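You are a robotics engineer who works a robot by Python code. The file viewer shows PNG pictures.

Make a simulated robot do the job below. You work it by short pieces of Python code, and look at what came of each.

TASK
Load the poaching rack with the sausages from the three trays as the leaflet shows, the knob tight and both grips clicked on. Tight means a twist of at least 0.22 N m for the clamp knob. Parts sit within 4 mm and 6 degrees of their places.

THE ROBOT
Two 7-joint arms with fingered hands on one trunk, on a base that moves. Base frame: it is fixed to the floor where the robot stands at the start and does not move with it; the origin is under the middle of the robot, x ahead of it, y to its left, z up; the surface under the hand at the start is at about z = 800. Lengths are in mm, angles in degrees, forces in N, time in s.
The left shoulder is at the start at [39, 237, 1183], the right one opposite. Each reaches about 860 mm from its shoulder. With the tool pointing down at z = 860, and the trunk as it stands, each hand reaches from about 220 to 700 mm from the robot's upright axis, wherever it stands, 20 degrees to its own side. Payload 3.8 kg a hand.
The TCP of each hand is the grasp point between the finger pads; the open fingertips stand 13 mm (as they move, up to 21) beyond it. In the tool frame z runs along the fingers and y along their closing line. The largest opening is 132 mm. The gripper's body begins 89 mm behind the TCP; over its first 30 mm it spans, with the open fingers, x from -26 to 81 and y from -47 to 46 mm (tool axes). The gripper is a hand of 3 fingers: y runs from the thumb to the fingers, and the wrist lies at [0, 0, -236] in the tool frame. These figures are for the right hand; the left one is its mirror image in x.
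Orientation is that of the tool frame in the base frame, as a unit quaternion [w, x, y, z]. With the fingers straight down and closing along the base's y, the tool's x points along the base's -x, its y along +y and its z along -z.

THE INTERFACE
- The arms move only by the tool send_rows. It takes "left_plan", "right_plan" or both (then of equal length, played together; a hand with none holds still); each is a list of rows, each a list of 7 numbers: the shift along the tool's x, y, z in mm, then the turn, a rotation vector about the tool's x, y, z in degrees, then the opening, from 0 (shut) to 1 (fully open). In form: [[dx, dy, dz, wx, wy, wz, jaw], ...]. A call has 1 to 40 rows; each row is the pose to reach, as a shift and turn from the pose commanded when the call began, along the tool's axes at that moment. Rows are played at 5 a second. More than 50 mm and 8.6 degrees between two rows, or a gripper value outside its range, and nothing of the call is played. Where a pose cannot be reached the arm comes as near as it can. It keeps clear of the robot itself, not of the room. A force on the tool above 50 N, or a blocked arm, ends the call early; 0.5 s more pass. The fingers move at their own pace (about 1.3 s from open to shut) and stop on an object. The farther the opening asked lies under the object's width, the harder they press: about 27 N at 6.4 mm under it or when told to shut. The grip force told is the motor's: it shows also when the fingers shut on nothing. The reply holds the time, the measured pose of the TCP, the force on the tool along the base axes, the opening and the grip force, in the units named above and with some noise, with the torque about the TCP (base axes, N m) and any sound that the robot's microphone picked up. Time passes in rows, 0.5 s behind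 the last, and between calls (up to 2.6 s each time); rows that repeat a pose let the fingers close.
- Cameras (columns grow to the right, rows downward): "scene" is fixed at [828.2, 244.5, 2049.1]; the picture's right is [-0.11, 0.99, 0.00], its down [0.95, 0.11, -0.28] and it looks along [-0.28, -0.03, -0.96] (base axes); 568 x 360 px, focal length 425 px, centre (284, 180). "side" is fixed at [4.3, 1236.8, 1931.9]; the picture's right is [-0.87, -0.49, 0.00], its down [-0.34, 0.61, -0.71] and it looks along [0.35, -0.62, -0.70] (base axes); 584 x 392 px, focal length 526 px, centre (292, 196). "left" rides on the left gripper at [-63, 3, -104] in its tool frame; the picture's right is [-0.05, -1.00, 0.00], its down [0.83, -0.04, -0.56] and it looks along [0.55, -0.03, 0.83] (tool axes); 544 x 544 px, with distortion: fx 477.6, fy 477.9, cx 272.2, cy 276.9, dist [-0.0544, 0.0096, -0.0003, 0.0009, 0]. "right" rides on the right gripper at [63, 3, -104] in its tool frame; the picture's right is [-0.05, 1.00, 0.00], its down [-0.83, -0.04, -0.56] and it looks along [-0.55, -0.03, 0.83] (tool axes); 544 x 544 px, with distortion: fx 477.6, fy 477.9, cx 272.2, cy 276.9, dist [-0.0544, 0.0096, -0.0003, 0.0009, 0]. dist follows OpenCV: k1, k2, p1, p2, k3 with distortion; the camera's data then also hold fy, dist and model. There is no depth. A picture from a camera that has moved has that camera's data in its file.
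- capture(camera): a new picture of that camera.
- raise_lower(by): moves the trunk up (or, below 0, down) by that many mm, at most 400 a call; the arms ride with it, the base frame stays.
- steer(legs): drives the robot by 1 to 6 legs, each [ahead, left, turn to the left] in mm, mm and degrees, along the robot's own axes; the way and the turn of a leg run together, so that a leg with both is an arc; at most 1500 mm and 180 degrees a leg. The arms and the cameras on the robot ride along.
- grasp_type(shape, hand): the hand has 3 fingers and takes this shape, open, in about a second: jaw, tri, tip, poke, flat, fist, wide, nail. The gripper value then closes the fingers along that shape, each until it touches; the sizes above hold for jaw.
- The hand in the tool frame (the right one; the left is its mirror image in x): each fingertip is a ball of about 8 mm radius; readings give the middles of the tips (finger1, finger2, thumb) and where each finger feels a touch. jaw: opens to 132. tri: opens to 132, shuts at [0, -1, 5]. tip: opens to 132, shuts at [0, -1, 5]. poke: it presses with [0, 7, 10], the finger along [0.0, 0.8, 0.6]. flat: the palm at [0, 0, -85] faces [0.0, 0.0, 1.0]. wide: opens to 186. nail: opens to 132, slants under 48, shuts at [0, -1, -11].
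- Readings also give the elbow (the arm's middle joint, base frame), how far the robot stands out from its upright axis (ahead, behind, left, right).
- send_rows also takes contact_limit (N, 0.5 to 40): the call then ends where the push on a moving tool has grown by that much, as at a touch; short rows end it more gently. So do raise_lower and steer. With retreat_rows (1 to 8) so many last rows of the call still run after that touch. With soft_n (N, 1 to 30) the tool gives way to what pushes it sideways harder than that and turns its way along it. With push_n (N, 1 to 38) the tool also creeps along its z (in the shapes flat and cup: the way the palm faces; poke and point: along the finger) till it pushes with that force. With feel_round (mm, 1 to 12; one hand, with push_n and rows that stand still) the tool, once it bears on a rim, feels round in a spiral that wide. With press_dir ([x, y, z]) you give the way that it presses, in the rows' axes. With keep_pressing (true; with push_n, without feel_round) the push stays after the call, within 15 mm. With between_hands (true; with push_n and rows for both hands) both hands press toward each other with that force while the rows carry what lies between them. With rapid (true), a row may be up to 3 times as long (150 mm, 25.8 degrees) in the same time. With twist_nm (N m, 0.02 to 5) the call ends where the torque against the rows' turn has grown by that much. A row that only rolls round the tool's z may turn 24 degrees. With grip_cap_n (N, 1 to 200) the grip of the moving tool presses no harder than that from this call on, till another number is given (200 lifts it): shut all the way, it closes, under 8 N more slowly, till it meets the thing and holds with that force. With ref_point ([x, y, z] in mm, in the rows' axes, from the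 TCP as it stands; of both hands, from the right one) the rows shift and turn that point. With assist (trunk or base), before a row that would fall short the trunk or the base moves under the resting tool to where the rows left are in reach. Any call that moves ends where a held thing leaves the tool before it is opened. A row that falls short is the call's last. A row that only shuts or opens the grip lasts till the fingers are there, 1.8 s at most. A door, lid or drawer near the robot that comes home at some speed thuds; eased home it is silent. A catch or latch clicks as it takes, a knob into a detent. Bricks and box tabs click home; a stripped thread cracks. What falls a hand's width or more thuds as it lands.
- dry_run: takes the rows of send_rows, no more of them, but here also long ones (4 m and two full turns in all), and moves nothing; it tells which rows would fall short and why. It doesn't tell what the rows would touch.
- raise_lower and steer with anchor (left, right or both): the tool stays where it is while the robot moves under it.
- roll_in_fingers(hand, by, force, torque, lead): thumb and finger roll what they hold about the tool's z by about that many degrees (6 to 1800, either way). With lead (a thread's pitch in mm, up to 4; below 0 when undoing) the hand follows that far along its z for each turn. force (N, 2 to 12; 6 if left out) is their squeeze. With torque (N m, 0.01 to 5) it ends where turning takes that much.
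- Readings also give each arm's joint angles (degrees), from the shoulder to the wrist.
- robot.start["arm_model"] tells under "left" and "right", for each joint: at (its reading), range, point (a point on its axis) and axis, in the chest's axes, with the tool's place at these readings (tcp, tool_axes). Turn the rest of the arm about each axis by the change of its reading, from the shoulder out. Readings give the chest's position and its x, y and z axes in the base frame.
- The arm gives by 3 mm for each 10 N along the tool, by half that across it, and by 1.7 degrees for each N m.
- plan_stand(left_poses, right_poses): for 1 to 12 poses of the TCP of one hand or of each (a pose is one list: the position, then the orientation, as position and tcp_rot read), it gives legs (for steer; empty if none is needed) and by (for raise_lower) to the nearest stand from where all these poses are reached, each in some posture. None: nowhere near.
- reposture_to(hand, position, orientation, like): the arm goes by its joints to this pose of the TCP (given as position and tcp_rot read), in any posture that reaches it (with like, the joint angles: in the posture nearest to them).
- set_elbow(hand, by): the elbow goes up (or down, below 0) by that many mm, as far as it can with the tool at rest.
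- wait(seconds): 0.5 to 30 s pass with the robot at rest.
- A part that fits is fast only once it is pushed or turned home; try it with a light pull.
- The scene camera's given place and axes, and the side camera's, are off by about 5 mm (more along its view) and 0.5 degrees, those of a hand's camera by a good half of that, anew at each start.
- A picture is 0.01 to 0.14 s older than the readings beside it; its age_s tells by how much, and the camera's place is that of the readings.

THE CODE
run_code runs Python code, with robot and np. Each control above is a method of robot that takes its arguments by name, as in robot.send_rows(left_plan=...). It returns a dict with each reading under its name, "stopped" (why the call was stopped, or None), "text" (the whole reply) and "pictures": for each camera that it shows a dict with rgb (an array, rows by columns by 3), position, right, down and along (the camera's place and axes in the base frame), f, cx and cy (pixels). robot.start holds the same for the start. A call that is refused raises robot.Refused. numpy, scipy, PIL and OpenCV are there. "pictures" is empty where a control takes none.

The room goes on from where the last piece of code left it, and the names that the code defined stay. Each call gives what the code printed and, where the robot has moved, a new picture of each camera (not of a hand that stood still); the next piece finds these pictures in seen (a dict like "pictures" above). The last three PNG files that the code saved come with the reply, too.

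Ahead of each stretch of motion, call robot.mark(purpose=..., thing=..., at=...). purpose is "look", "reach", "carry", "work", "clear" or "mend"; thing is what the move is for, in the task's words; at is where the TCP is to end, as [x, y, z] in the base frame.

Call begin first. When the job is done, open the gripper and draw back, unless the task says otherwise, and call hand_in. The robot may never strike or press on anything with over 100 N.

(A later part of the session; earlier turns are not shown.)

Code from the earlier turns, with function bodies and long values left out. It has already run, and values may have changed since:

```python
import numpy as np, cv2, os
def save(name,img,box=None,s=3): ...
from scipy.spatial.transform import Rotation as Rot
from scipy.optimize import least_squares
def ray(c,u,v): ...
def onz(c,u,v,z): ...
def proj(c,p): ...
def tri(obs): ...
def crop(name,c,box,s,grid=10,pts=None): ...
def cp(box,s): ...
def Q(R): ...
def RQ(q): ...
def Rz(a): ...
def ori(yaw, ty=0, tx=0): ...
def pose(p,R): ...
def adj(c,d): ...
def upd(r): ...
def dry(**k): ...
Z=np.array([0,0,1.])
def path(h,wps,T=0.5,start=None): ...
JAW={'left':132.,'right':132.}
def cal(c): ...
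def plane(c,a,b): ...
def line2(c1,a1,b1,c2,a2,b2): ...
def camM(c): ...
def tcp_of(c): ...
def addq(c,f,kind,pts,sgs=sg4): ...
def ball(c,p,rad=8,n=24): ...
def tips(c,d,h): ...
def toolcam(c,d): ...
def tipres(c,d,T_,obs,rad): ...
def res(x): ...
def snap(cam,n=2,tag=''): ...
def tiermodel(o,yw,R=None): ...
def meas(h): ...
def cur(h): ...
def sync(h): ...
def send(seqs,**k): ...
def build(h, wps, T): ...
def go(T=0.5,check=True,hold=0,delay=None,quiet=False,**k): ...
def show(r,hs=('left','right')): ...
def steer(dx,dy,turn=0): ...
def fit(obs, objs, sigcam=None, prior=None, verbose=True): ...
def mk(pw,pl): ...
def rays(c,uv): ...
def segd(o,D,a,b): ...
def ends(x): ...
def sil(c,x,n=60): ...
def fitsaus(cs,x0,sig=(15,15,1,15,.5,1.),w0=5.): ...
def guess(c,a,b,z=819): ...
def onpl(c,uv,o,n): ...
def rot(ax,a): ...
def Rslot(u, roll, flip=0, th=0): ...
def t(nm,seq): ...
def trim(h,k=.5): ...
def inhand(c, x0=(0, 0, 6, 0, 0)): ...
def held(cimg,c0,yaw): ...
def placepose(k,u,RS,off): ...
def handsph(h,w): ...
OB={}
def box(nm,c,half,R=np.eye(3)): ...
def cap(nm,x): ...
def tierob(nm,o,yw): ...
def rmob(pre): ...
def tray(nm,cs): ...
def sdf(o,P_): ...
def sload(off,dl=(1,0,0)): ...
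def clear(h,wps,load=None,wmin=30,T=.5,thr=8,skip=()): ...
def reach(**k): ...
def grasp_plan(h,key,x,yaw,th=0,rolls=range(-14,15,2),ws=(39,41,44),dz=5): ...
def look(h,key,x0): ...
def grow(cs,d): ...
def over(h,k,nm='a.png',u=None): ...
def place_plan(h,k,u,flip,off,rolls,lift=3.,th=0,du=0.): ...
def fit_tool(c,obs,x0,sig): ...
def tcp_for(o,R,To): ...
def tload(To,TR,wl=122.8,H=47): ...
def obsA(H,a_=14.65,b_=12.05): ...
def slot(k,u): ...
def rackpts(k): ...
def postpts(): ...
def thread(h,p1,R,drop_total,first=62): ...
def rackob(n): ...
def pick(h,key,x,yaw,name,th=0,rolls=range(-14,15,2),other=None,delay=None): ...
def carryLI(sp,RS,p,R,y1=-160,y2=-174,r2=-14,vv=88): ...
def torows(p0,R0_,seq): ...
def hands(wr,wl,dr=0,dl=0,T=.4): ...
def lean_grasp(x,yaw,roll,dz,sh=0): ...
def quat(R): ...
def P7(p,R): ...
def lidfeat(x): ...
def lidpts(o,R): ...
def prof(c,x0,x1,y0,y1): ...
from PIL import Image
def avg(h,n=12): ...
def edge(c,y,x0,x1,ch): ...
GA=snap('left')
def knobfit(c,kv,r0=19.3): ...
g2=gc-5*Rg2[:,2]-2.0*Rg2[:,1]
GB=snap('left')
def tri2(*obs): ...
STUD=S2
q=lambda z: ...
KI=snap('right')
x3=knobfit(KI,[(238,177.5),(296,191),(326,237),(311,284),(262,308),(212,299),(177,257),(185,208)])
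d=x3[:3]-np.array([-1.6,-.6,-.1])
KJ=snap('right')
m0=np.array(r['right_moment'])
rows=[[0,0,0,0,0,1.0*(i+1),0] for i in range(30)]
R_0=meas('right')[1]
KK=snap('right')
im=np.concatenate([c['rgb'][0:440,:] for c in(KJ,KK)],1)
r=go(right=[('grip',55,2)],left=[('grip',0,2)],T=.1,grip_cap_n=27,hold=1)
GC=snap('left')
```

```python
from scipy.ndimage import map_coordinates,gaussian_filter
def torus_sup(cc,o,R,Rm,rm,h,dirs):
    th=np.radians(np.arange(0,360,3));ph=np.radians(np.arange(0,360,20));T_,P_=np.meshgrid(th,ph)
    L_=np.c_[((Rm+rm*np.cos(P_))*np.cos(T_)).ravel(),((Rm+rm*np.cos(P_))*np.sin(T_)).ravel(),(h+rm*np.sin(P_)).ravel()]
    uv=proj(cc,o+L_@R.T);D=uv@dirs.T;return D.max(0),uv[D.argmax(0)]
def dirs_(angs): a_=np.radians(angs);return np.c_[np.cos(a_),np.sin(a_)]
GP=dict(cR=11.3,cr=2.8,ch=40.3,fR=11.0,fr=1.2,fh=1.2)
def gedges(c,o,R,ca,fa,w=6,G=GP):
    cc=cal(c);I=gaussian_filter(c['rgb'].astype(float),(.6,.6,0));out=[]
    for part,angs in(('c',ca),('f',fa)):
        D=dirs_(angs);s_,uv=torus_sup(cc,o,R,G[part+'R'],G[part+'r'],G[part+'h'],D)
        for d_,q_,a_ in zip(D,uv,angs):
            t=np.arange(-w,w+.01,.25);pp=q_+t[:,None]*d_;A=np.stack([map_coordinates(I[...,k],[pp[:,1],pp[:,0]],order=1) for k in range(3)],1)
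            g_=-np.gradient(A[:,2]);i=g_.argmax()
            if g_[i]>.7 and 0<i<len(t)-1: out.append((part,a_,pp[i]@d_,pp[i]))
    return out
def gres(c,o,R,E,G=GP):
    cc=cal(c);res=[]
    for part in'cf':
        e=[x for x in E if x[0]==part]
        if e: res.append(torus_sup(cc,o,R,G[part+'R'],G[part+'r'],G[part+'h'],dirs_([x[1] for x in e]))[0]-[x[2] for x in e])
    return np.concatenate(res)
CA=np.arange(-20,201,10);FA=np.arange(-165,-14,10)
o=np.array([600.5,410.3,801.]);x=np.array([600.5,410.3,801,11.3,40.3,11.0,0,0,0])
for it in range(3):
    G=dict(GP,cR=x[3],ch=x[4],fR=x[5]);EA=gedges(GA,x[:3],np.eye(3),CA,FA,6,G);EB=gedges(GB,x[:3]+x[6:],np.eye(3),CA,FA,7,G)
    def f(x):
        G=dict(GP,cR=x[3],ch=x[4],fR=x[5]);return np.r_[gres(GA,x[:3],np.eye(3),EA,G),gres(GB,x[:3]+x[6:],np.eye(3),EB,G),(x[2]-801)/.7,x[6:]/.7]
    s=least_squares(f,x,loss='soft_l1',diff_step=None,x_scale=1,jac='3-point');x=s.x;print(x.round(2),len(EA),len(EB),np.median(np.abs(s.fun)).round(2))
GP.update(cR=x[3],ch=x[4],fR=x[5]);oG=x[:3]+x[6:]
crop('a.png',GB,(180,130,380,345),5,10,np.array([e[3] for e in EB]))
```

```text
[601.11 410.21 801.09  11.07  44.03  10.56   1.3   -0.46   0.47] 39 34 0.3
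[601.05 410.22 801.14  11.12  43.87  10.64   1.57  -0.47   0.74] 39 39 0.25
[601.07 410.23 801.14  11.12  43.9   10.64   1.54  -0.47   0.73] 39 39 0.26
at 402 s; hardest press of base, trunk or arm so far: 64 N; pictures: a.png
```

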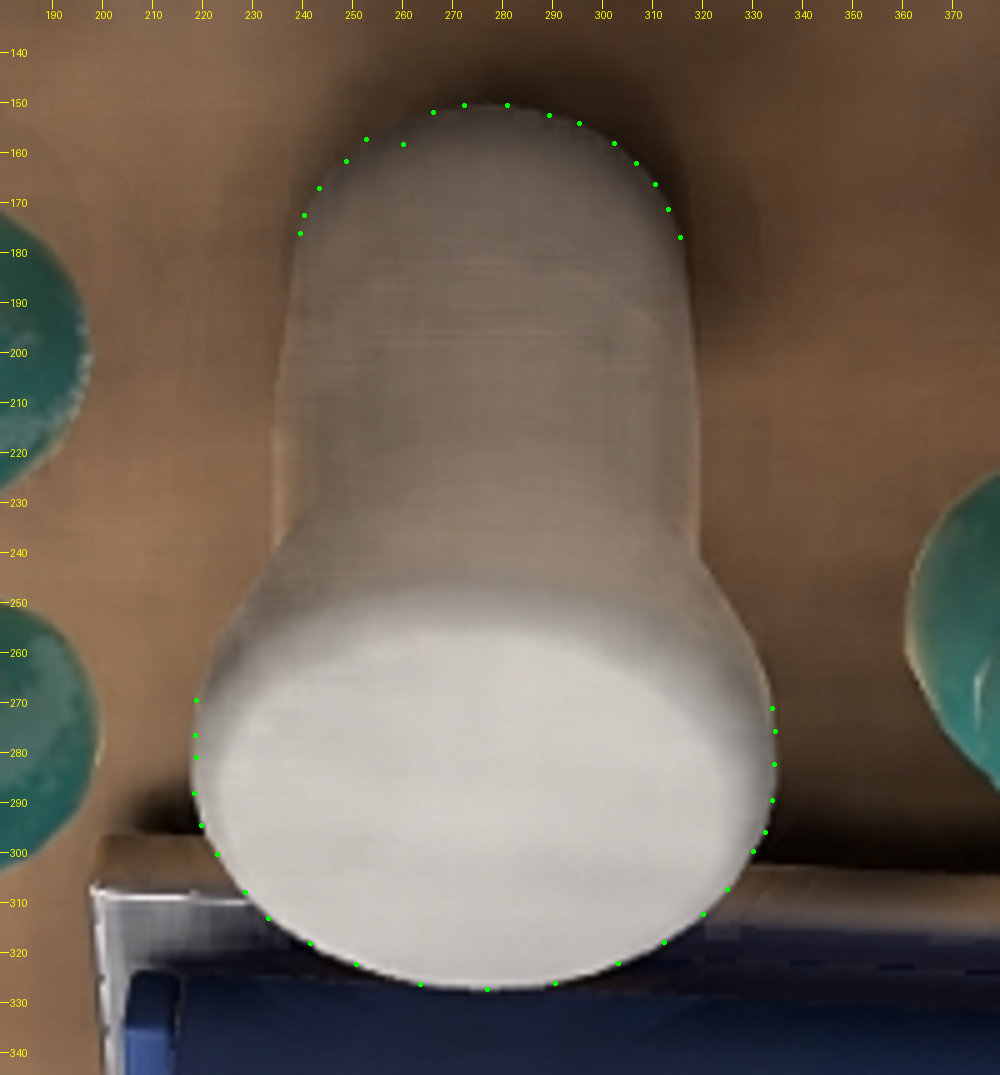

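```python
def gripfit(c,o0,R0_,ca,fa,sig=(3,3,.6,5,5),w=8):
    x=np.zeros(5);pz=lambda x:(o0+x[:3],Rot.from_rotvec(np.radians([x[3],x[4],0])).as_matrix()@R0_)
    for it in range(3):
        E=gedges(c,*pz(x),ca,fa,w if it==0 else 4)
        s=least_squares(lambda x:np.r_[gres(c,*pz(x),E)/.5,x/np.array(sig)],x,loss='soft_l1',jac='3-point');x=s.x
    print('gripfit',x.round(2),len(E),np.median(np.abs(s.fun)).round(2));o,R=pz(x);p,Rt=tcp_of(c)
    crop('a.png',c,(180,130,380,345),5,10,np.array([e[3] for e in E]));return Rt.T@(o-p),Rt.T@R
ToL,TRL=gripfit(GC,oG+.5*Z,np.eye(3),np.arange(10,171,10),np.arange(-135,-14,10))
print(ToL.round(1),TRL[:,2].round(3))
def upright(R,TR):
    a_=R@TR[:,2];v=np.cross(a_,Z);return Rot.from_rotvec(v/np.linalg.norm(v)*np.arcsin(np.linalg.norm(v))).as_matrix()@R
PEGL=np.array([485.1,411.0,970.0]);PEGR=np.array([452.1,243.0,970.0])
RL=upright(ori(-10,10),TRL);hl=PEGL+34*Z-RL@ToL;print(hl,RL[:,2])
box('knobon',[*STUD[:2],990],[19,19,15]);OB.pop('grip2')
GL=np.array([[*(ToL+TRL[:,2]*h_),12 if h_<35 else 14] for h_ in(10,22,38)])
p0,R0=cur('left')
wl=[(p0+np.array([5,3,60]),R0,0,140),(np.array([590,425,1030.]),RL,0),(hl+np.array([30,5,12]),RL,0),(hl,RL,0,110)]
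p0,R0=cur('right');Rg1=ori(-10,5);G1=np.array([616.8,263.,801.]);g1=G1+27*Z-5*Rg1[:,2]
wr=[(p0+32*Z,R0,55,90),(np.array([530,255,1040.]),ori(-30),48),(np.array([612,255,975.]),Rg1,44),(g1-62*Rg1[:,2],Rg1,44,140)]
clear('left',wl,GL,T=.4,thr=40,skip=('table','T1','T0','s0','s1'));clear('right',wr,None,T=.4,thr=40,skip=('table','T1','T0','s0','s1'));reach(right=wr,left=wl)
for d_ in(0,2,4): hands(wr,wl,dl=d_)
```

```text
gripfit [-2.26 -0.16 -0.27 -2.23  3.36] 29 0.44
[-4.1  0.1 31.3] [ 0.124  0.048 -0.991]
[ 484.60636207  409.42107851 1035.5612656 ] [-0.1138946   0.06872722 -0.9911128 ]
clear 11 rows [(23.1, 'hand', 'lid', 1), (30.7, 'load', 'peg1', 11), (33.9, 'hand', 'plate', 1), (35.3, 'load', 'plate', 1), (36.1, 'hand', 'T2 wall1', 5), (37.2, 'hand', 's2LO', 1), (38.3, 'hand', 'knobon', 11)]
clear 13 rows [(2.1, 'hand', 'knobon', 1), (18.8, 'hand', 'lidhub', 1), (19.8, 'hand', 'post', 1), (35.0, 'hand', 'lid', 1)]
every row is in reach
hands apart 41
hands apart 41
hands apart 39
at 402 s; hardest press of base, trunk or arm so far: 64 N; pictures: scene, side, a.png
```

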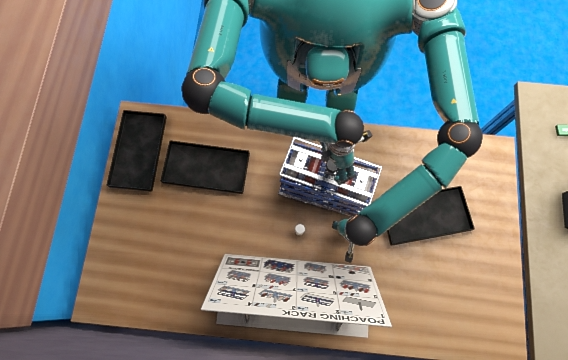

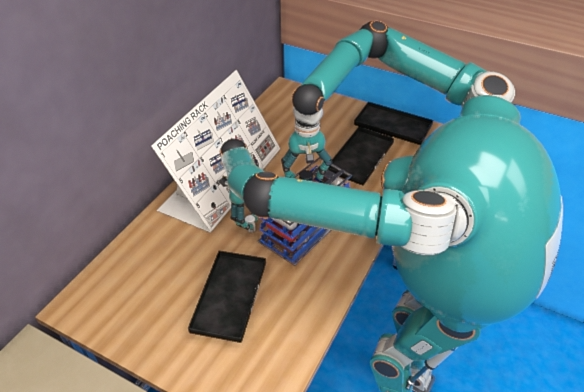

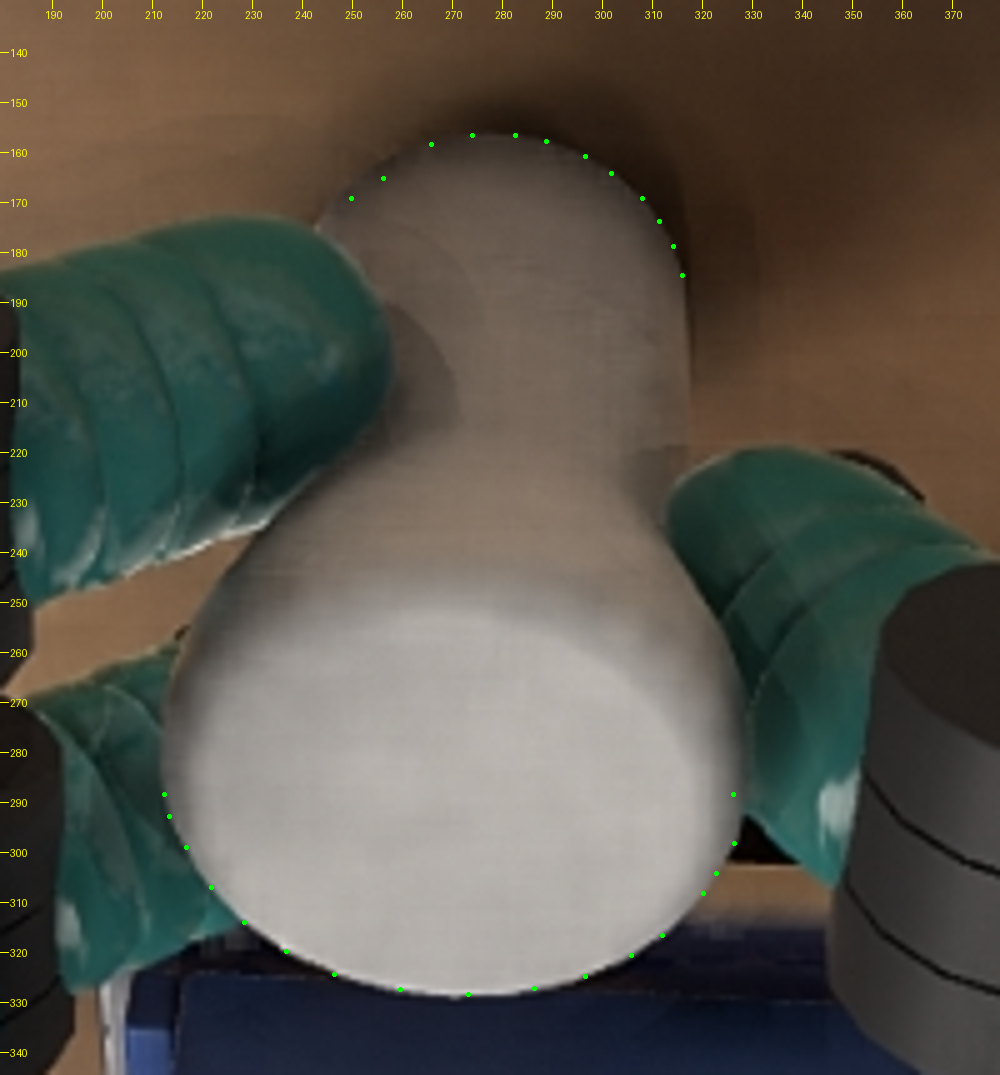

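```python
robot.mark(purpose='carry',thing='white grip',at=(hl-48*Z).tolist())
r=go(right=wr,left=wl,T=.4,delay={'left':2},hold=1)
GD=snap('left');GE=snap('right');cD_=cal(GD)
crop('b.png',GD,(200,80,360,220),6,10,proj(cD_,PEGL));crop('c.png',GD,(330,40,544,260),5,10)
```

```text
rows 14
t 405.3 stopped: None
left [485.0, 408.1, 1035.2] F [0.2, 0.3, 0.3] M [-0.02, 0.0, -0.03] w 12.7 g 19.1 q [114.0, 58.0, -88.0, 106.0, -66.0, 88.0, -31.0] elb [379.0, 659.0, 1300.0]
right [622.8, 261.8, 892.8] F [0.1, 0.2, 0.9] M [-0.02, 0.02, 0.02] w 44.1 g 0.1 q [97.0, 24.0, -82.0, 57.0, 98.0, -84.0, -28.0] elb [439.0, 44.0, 1166.0]
   left_touch : [[-8.5, 10.3, 5.5], [8.6, 8.8, 4.5], [-0.3, -10.1, 3.9]]
  err left [ 0.4 -1.3 -0.4]
  err right [ 0.2 -0.2 -1.9]
at 405 s; hardest press of base, trunk or arm so far: 64 N; pictures: scene, right, left, side, b.png, c.png
```

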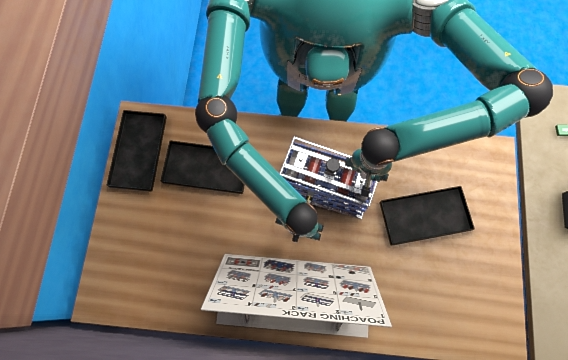

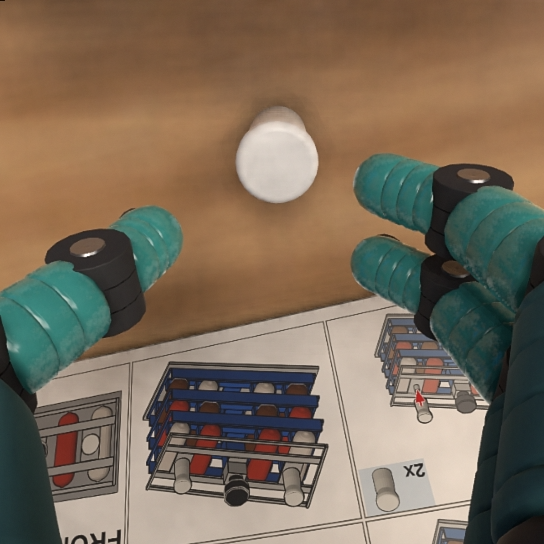

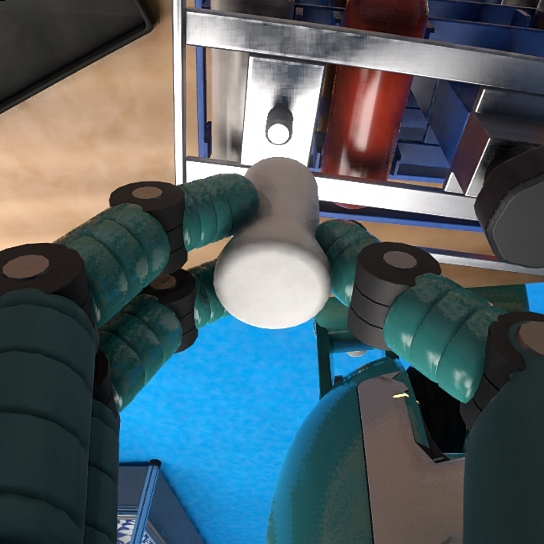

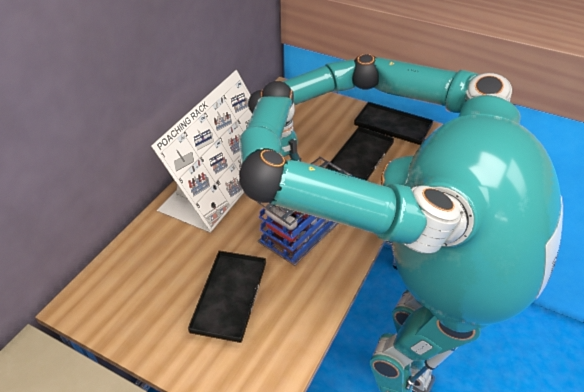

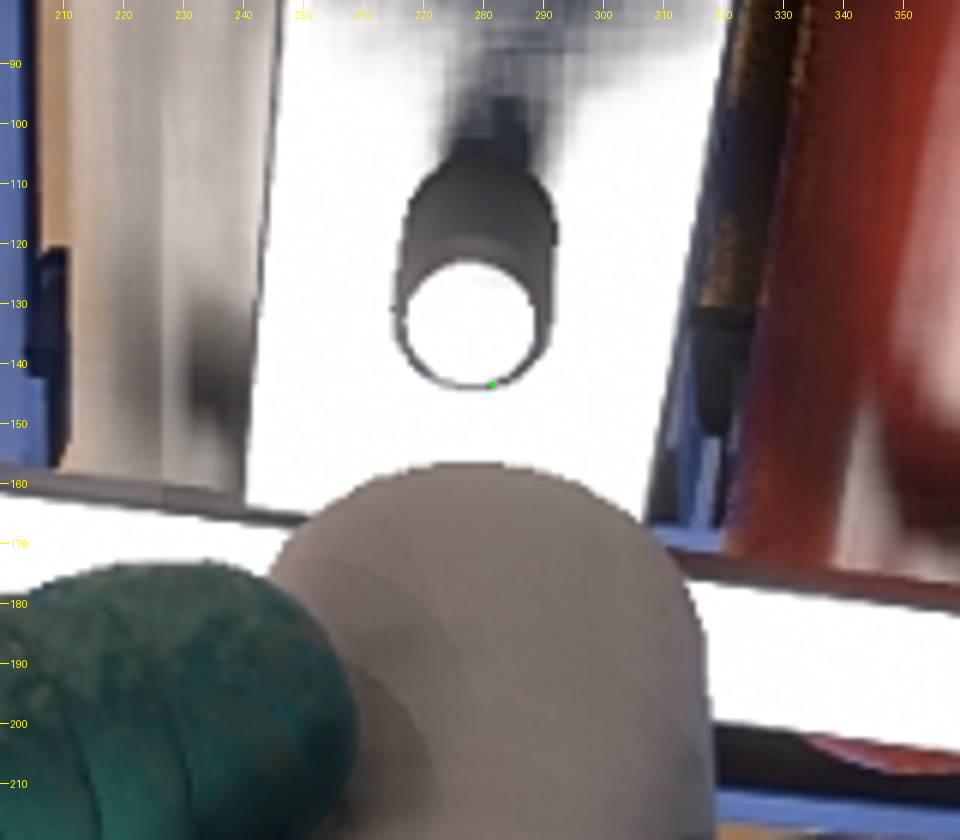

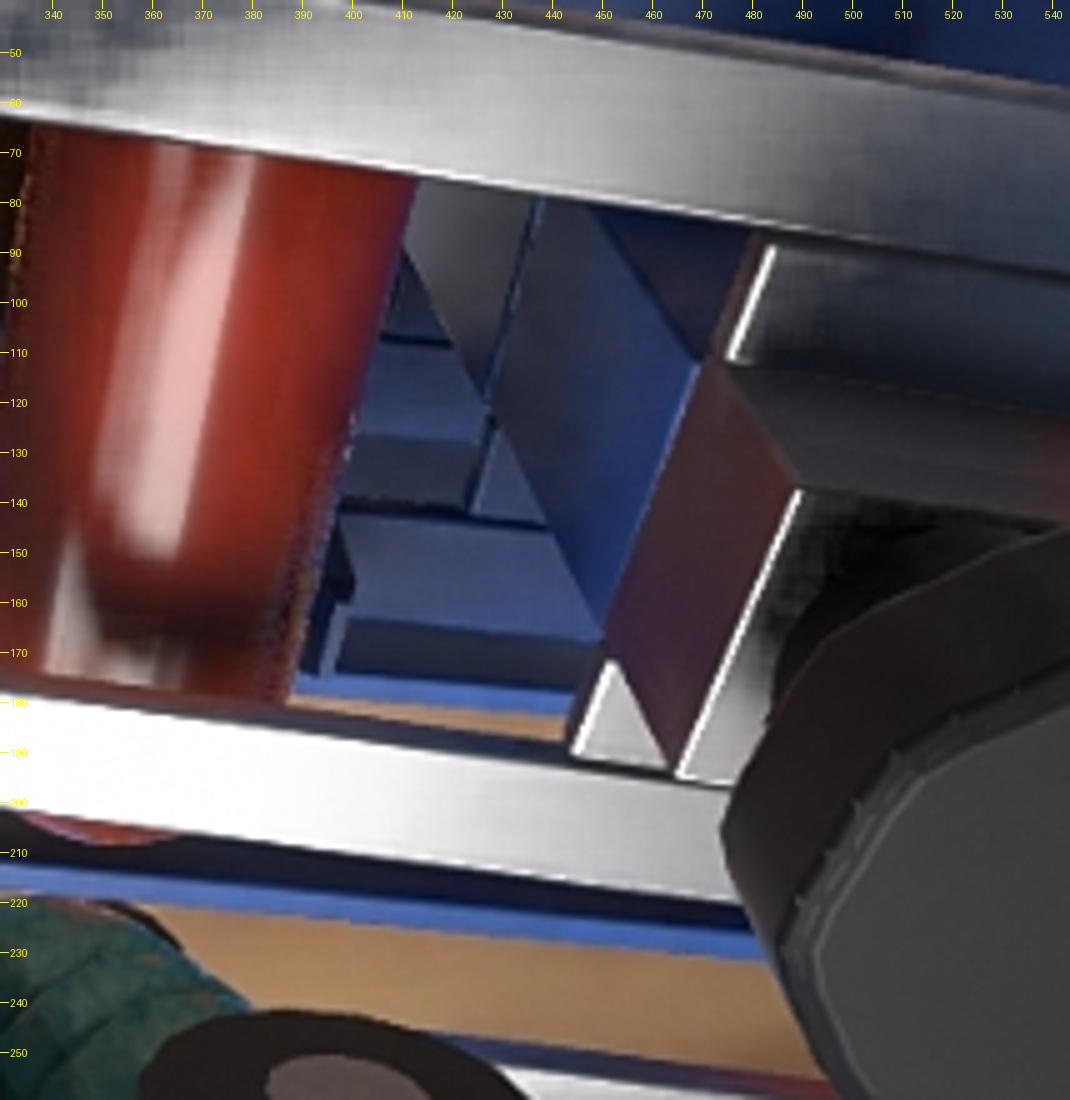

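```python
a_,b_,H_,t2,ph_,pu_=14.9,11.95,26.2,5.6,20.0,86.0
obsL=[((0,pu_,ph_),(278,133.3)),((b_-.4,a_-.4,H_),(489.5,137.5)),((-b_+.4,a_-.4,H_),(465,194.5)),((21,a_-.4,t2),(484,88.5)),((b_,a_-.4,t2),(475.5,111.7)),((-b_,a_-.4,t2),(451.5,172)),((-21,a_-.4,t2),(444,190.5))]
def lidfit(c,obs,x0,sig):
    cc=cal(c);f=lambda x:np.r_[np.concatenate([(proj(cc,x[:3]+Rz(x[3])@np.array(l,float))[0]-uv)/.7 for l,uv in obs]),(x-x0)/sig]
    s=least_squares(f,x0,loss='soft_l1');print('lid',s.x.round(2),s.fun.round(1));return s.x
xl=lidfit(GD,obsL,np.array([468.6,327.2,949.2,-11.5]),np.array([4,4,1.5,2]))
PEGL=onz(cD_,278,133.3,xl[2]+ph_);print('peg',PEGL.round(1))
p,Rt=tcp_of(GD)
ToL,TRL=gripfit(GD,p+Rt@ToL,Rt@TRL,np.arange(10,171,10),np.arange(-135,-14,10),sig=(1,1,.5,2,2),w=4);print(ToL.round(1),(Rt@TRL)[:,2].round(3));ft=p+Rt@ToL;print('foot',ft.round(1),'need',(PEGL-ft).round(1))
cE_=cal(GE);o1=onz(cE_,277,162,846.);o1[2]=801;print(o1)
To1,TR1=gripfit(GE,o1,np.eye(3),np.arange(-20,201,10),np.arange(-135,-44,10),sig=(3,3,.5,.1,.1),w=6);p,Rt=tcp_of(GE);G1=p+Rt@To1;print(G1)
```

```text
lid [469.35 328.2  950.69 -13.59] [-0.1 -0.3  0.6  0.1  0.2  1.6 -0.8  0.2 -1.9  1.4  0.6 -3.3  0.5 -2.1  0.2  0.2  1.  -1. ]
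peg [489.5 411.8 970.7]
gripfit [ 0.65 -0.57 -0.39 -0.35 -1.67] 21 0.28
[-4.9 -0.4 31.6] [-0.024  0.008  1.   ]
foot [ 486.3  409.9 1003.7] need [  3.2   1.9 -33.1]
[614.89749788 265.01343298 801.        ]
gripfit [ 0.66 -0.23 -0.29  0.05 -0.06] 33 0.29
[615.55923535 264.78160137 800.70623222]
at 405 s; hardest press of base, trunk or arm so far: 64 N; pictures: a.png
```

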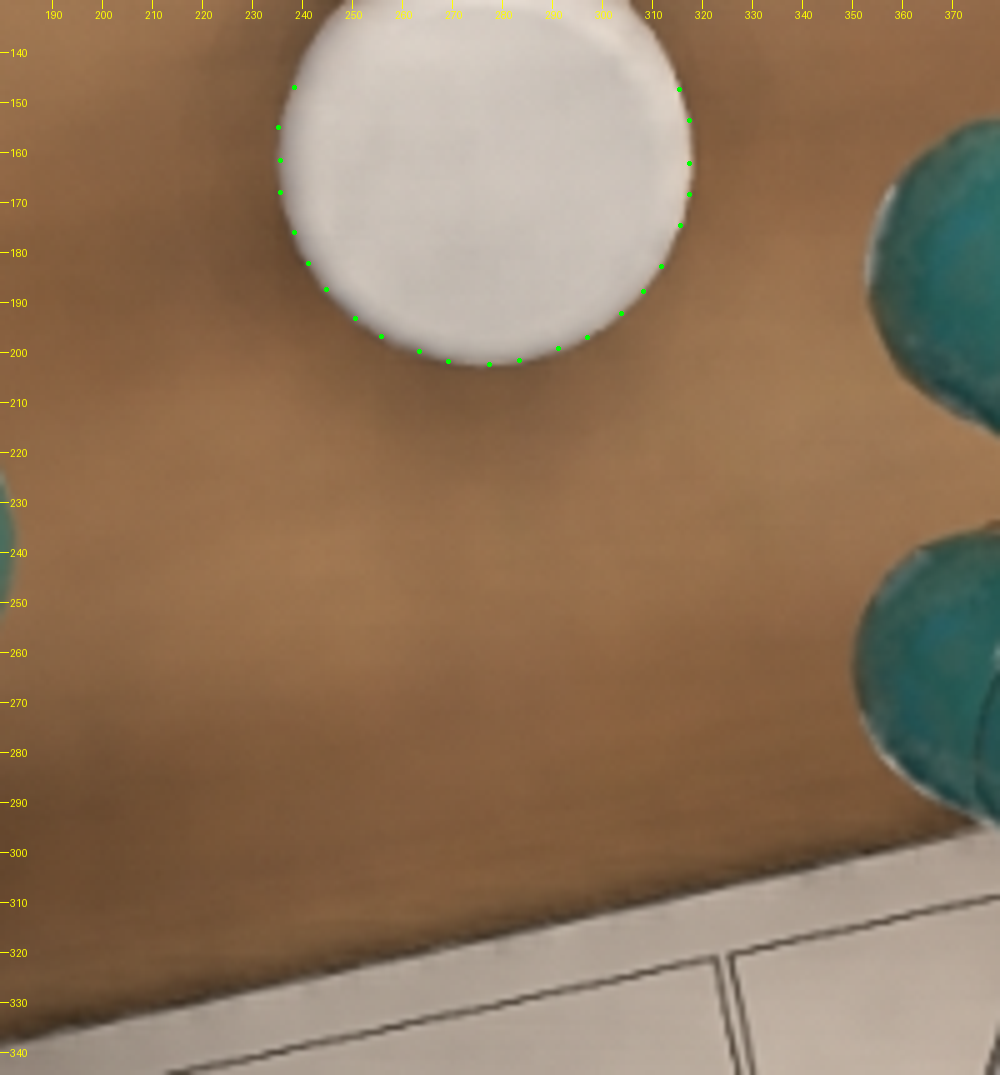

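```python
ToL=np.array([-4.15,0.05,31.3]);TRL=Rot.align_vectors([[0.124,0.043,-0.991]],[[0,0,1]])[0].as_matrix()
p,Rt=tcp_of(GD);ft=p+Rt@ToL;d=PEGL-ft;print(d)
p0,R0=cur('left');qL=p0+d
trim('right',.5);g1=G1+27.5*Z-5*Rg1[:,2]-1.5*Rg1[:,1]
r=go(left=[(qL+6*Z,R0,0,30)],right=[(g1-30*Rg1[:,2],Rg1,44,70),(g1,Rg1,42,45)],T=.3)
GF=snap('left');GG=snap('right');cF_=cal(GF);p,Rt=tcp_of(GF);print('foot',(p+Rt@ToL).round(1),PEGL.round(1))
lp=lambda x:np.array([x[:3]+Rz(x[3])@np.array(l,float) for l,uv in obsL]+[x[:3]+Rz(x[3])@np.array([21,u_,t2]) for u_ in(72.8,99.5)])
crop('b.png',GF,(200,40,544,300),3.2,10,proj(cF_,lp(xl)));crop('c.png',GD,(200,20,544,280),3.2,10,proj(cD_,lp(xl)))
```

```text
[  3.85954013   1.4238729  -33.47079234]
rows 8
t 407.3 stopped: None
left [488.8, 411.0, 1007.9] F [0.5, -0.2, 0.1] M [-0.01, 0.01, 0.0] w 12.7 g 18.6 q [112.0, 57.0, -90.0, 106.0, -68.0, 85.0, -32.0] elb [386.0, 660.0, 1293.0]
right [615.8, 263.6, 832.5] F [0.3, -0.2, -0.8] M [0.01, 0.02, 0.01] w 42.7 g 0.1 q [92.0, 22.0, -83.0, 55.0, 94.0, -80.0, -28.0] elb [434.0, 50.0, 1135.0]
   left_touch : [[-8.2, 9.4, 6.6], [7.8, 8.0, 5.0], [-1.0, -9.0, 3.5]]
  err left [ 0.3  0.2 -0.2]
  err right [ 0.1  0.4 -0.7]
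foot [488.3 412.4 975.8] [489.5 411.8 970.7]
at 407 s; hardest press of base, trunk or arm so far: 64 N; pictures: scene, right, left, side, b.png, c.png
```

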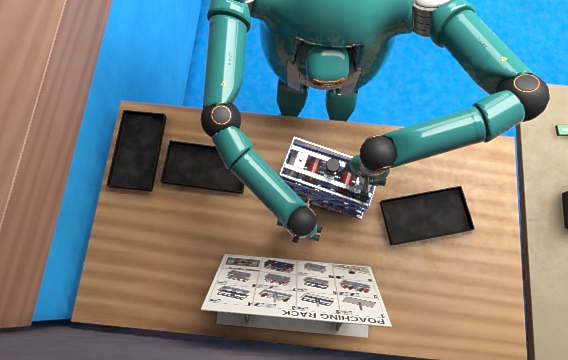

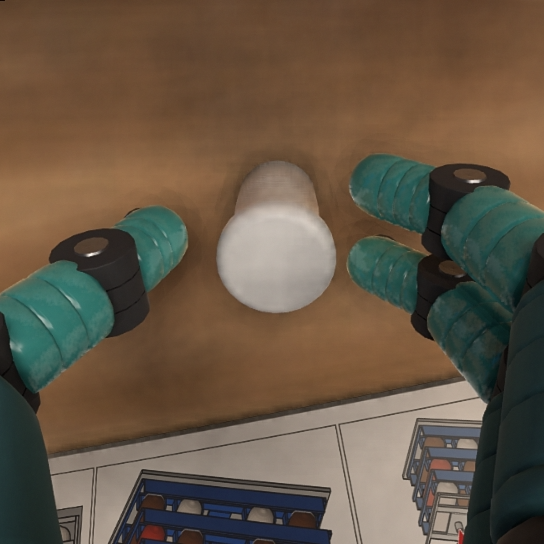

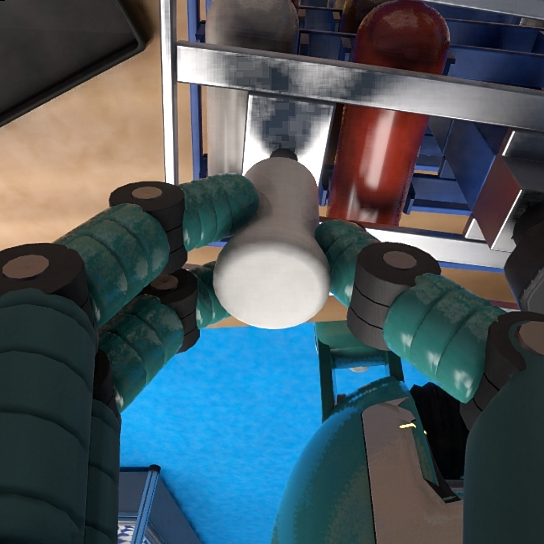

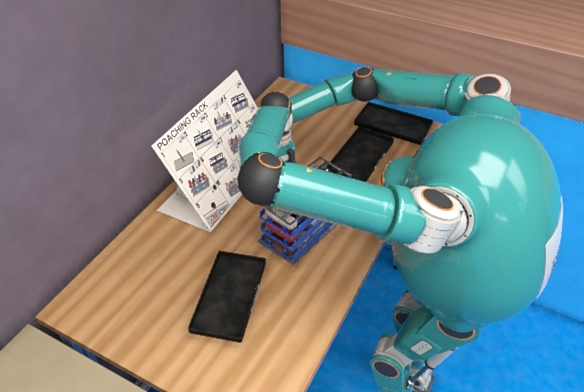

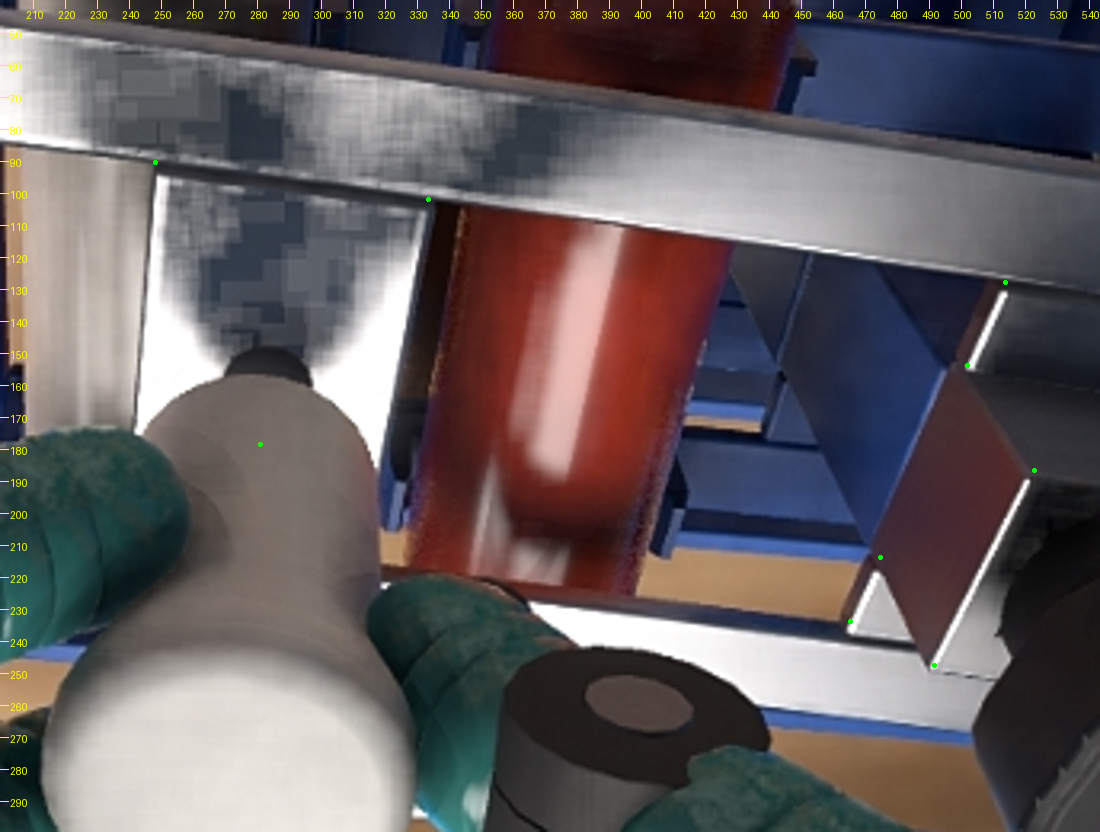

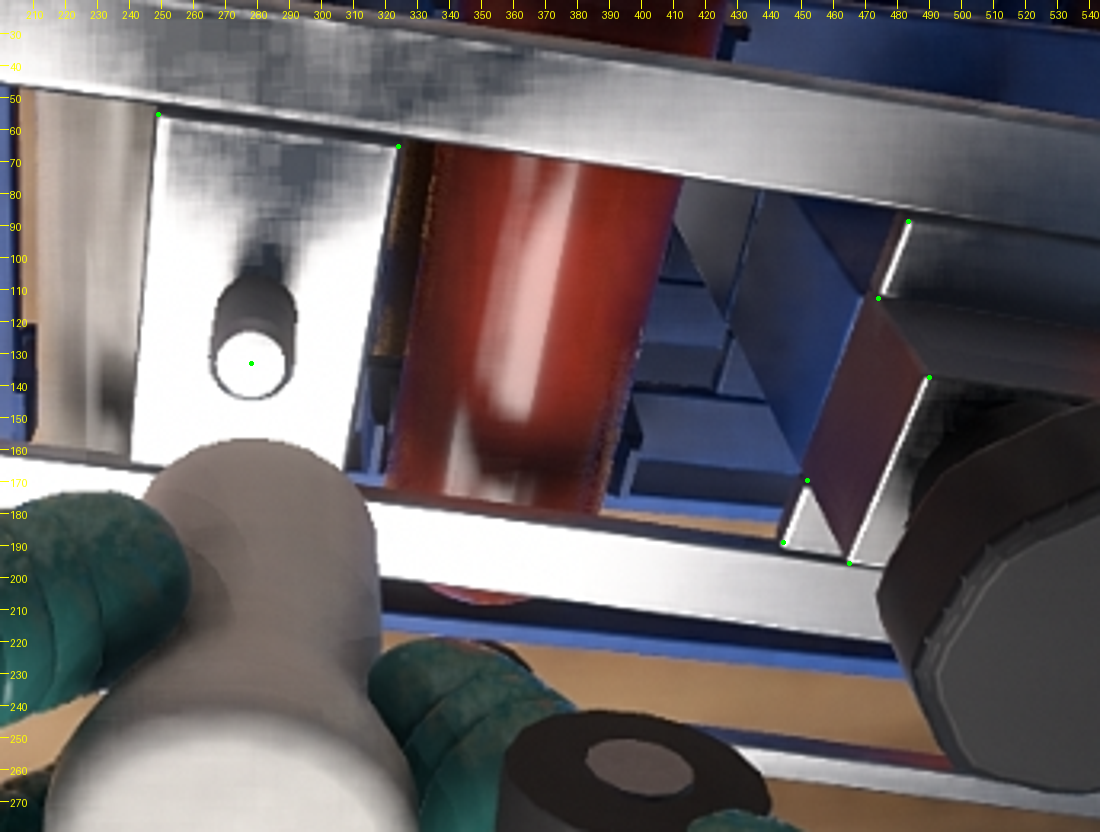

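```python
p0,R0=cur('left');q0=p0+np.array([.2,-.5,0])
r=go(left=[(q0-3*Z,R0,0,15),(q0-24*Z,R0,0,12)],T=.1,contact_limit=5)
GH=snap('left');p,Rt=tcp_of(GH);print('foot',(p+Rt@ToL).round(1),PEGL.round(1));print([l for l in r['text'].split('\n') if 'sound' in l or 'hear' in l or 'click' in l])
crop('b.png',GH,(180,80,400,340),4,10)
```

```text
rows 11
t 410.2 stopped: stopped in row 11 (left hand): the force on the tool changed by as much as was asked; the commanded pose now lies on the row's line, as far along as the tool got
left [489.5, 410.3, 987.5] F [0.3, -0.4, 0.1] M [0.02, 0.0, 0.0] w 12.4 g 27.0 q [110.0, 56.0, -91.0, 106.0, -71.0, 83.0, -31.0] elb [392.0, 659.0, 1281.0]
   left_touch : [[-8.0, 10.4, 6.7], [8.0, 7.8, 7.1], [-0.2, -9.1, 4.2]]
   heard : snap
   stopped in row 11 (left hand) : the force on the tool changed by as much as was asked; the commanded pose now lies on the row's line, as far along as the tool got
  err left [0. 0. 0.]
foot [488.8 412.4 956. ] [489.5 411.8 970.7]
['heard: snap']
at 410 s; hardest press of base, trunk or arm so far: 64 N; pictures: scene, left, side, b.png
```

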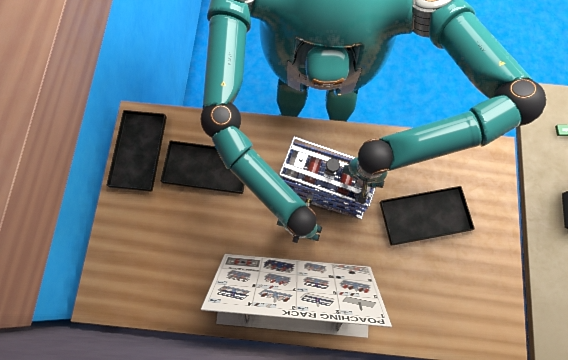

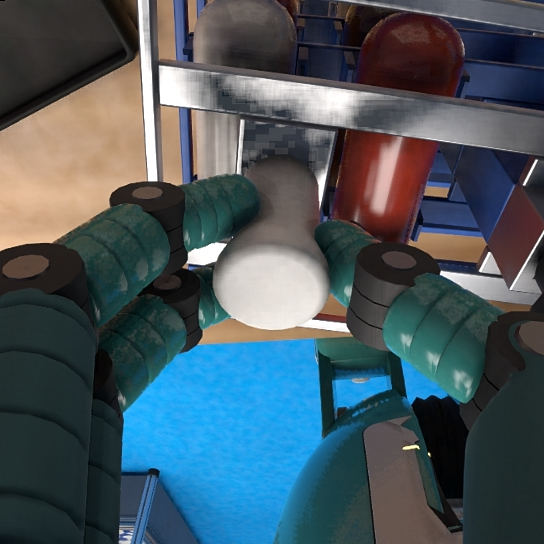

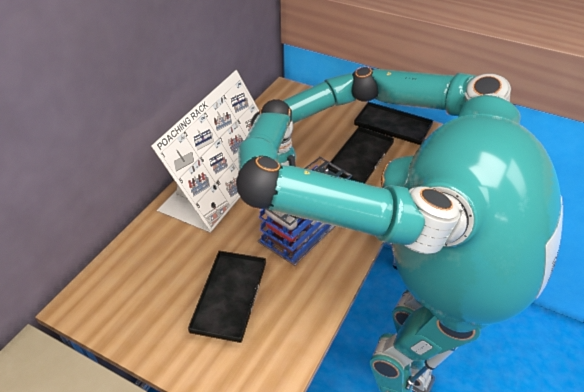

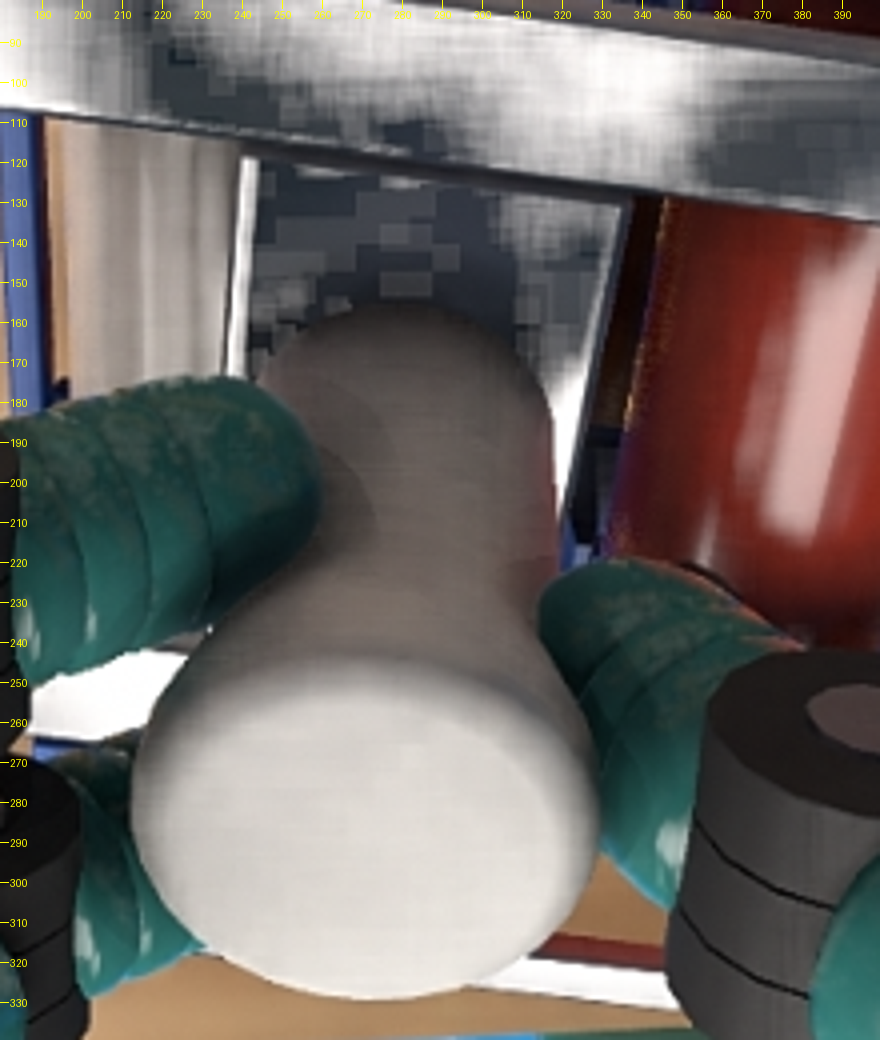

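```python
robot.mark(purpose='work',thing='white grip',at=cur('left')[0].tolist())
p0,R0=cur('left')
r=go(left=[(p0-5*Z,R0,0,7)],T=.1,contact_limit=8);z1=meas('left')[0][2]
p0,R0=cur('left')
r=go(left=[(p0+6*Z,R0,0,5)],T=.1,contact_limit=3.5);print(z1,meas('left')[0][2])
GI=snap('left');crop('b.png',GI,(180,80,400,340),4,10)
```

```text
rows 5
t 411.7 stopped: stopped in row 5 (left hand): the force on the tool changed by as much as was asked; the commanded pose now lies on the row's line, as far along as the tool got
left [489.5, 410.2, 987.4] F [-3.0, 0.0, 0.1] M [0.02, 0.0, 0.04] w 13.0 g 27.0 q [110.0, 56.0, -91.0, 106.0, -71.0, 83.0, -31.0] elb [389.0, 656.0, 1281.0]
   left_touch : [[-8.6, 10.3, 6.1], [8.0, 8.1, 7.7], [0.0, -9.1, 3.7]]
   stopped in row 5 (left hand) : the force on the tool changed by as much as was asked; the commanded pose now lies on the row's line, as far along as the tool got
  err left [0. 0. 0.]
rows 7
t 413.2 stopped: stopped in row 5 (left hand): the force on the tool changed by as much as was asked; the commanded pose now lies on the row's line, as far along as the tool got
left [489.5, 410.2, 987.6] F [-0.8, 0.0, -0.9] M [0.05, -0.02, 0.0] w 12.9 g 26.5 q [110.0, 56.0, -91.0, 106.0, -71.0, 83.0, -31.0] elb [389.0, 659.0, 1282.0]
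   left_touch : [[-7.9, 9.6, 6.2], [8.3, 7.8, 6.9], [0.0, -8.1, 3.9]]
   stopped in row 5 (left hand) : the force on the tool changed by as much as was asked; the commanded pose now lies on the row's line, as far along as the tool got
  err left [0. 0. 0.]
987.4 987.6
at 413 s; hardest press of base, trunk or arm so far: 64 N; pictures: scene, side, b.png
```

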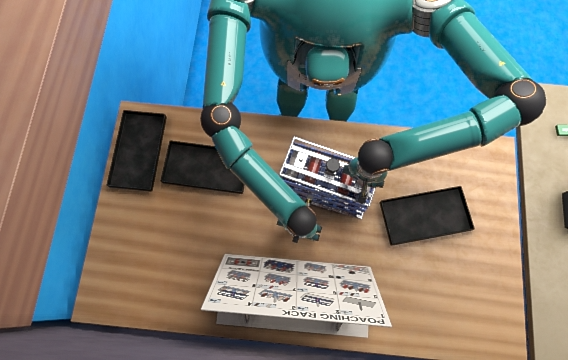

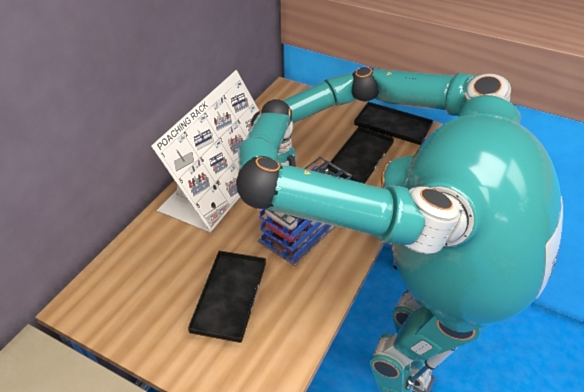

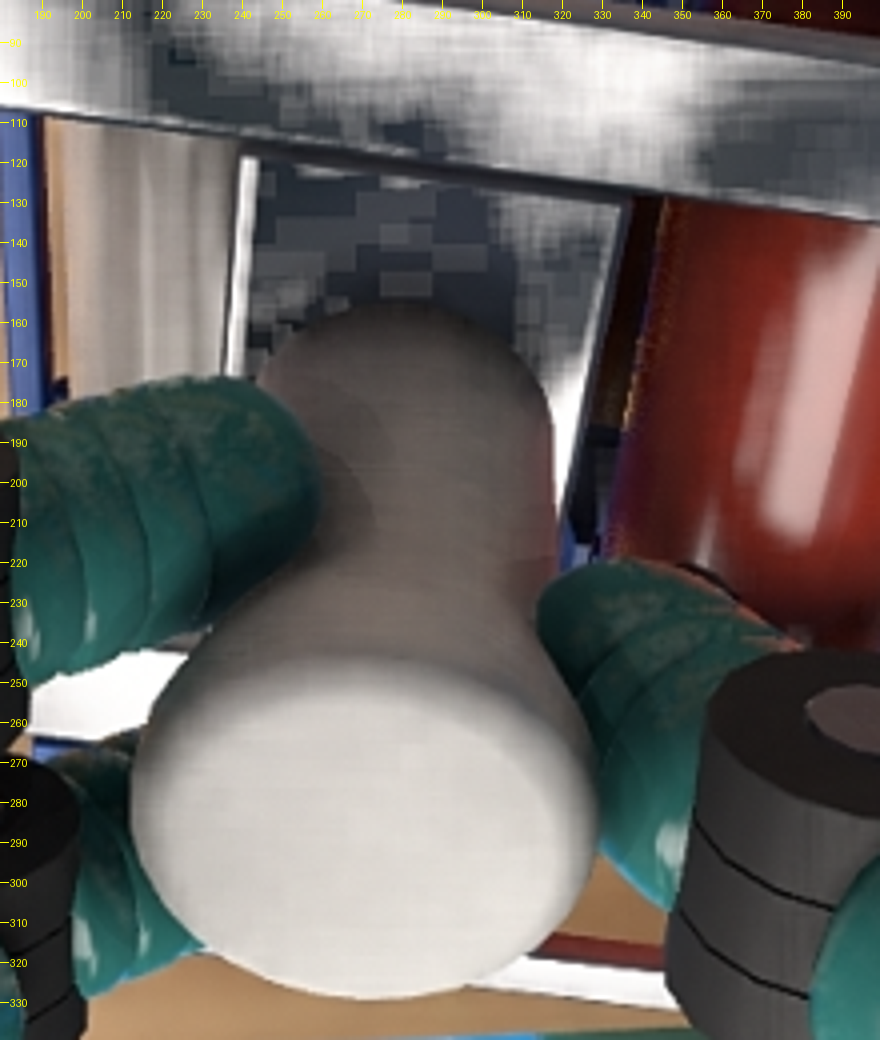

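```python
robot.mark(purpose='reach',thing='white grip',at=g1.tolist())
JAW['left']=13
r=go(left=[('grip',46,2)],right=[('grip',0,2)],T=.1,grip_cap_n=27,hold=1)
GJ=snap('right');print(r['right_fingertips'])
ToR,TRR=gripfit(GJ,G1+.4*Z,np.eye(3),np.arange(20,171,10),np.arange(-165,-44,10),sig=(3,3,.6,5,5));print(ToR.round(1),TRR[:,2].round(3))
```

```text
rows 3
t 415.3 stopped: None
left [490.5, 409.2, 987.7] F [-0.1, -0.1, 0.5] M [0.01, -0.03, -0.03] w 46.8 g 0.0 q [110.0, 56.0, -91.0, 106.0, -71.0, 83.0, -31.0] elb [391.0, 658.0, 1283.0]
right [614.9, 262.9, 833.3] F [0.9, -0.1, -0.4] M [-0.01, -0.03, 0.0] w 14.9 g 19.4 q [92.0, 22.0, -83.0, 55.0, 94.0, -80.0, -28.0] elb [438.0, 48.0, 1135.0]
   left_mean force : [-0.48, -0.45, -0.06]
   right_mean force : [-0.11, -0.04, 0.17]
   right_touch : [[7.2, 9.0, 4.8], [-8.3, 8.6, 4.9], [-0.8, -10.3, 2.4]]
  err left [ 1.  -1.   0.1]
  err right [-0.8 -0.3  0.1]
[[12.8, 11.9, 5.1], [-12.1, 14.3, 4.4], [-0.2, -15.6, 3.7]]
gripfit [-1.14 -1.34 -0.56 -1.93  3.43] 28 0.43
[-1.5 -0.4 32. ] [ 0.034  0.039 -0.999]
at 415 s; hardest press of base, trunk or arm so far: 64 N; pictures: scene, right, left, side, a.png
```

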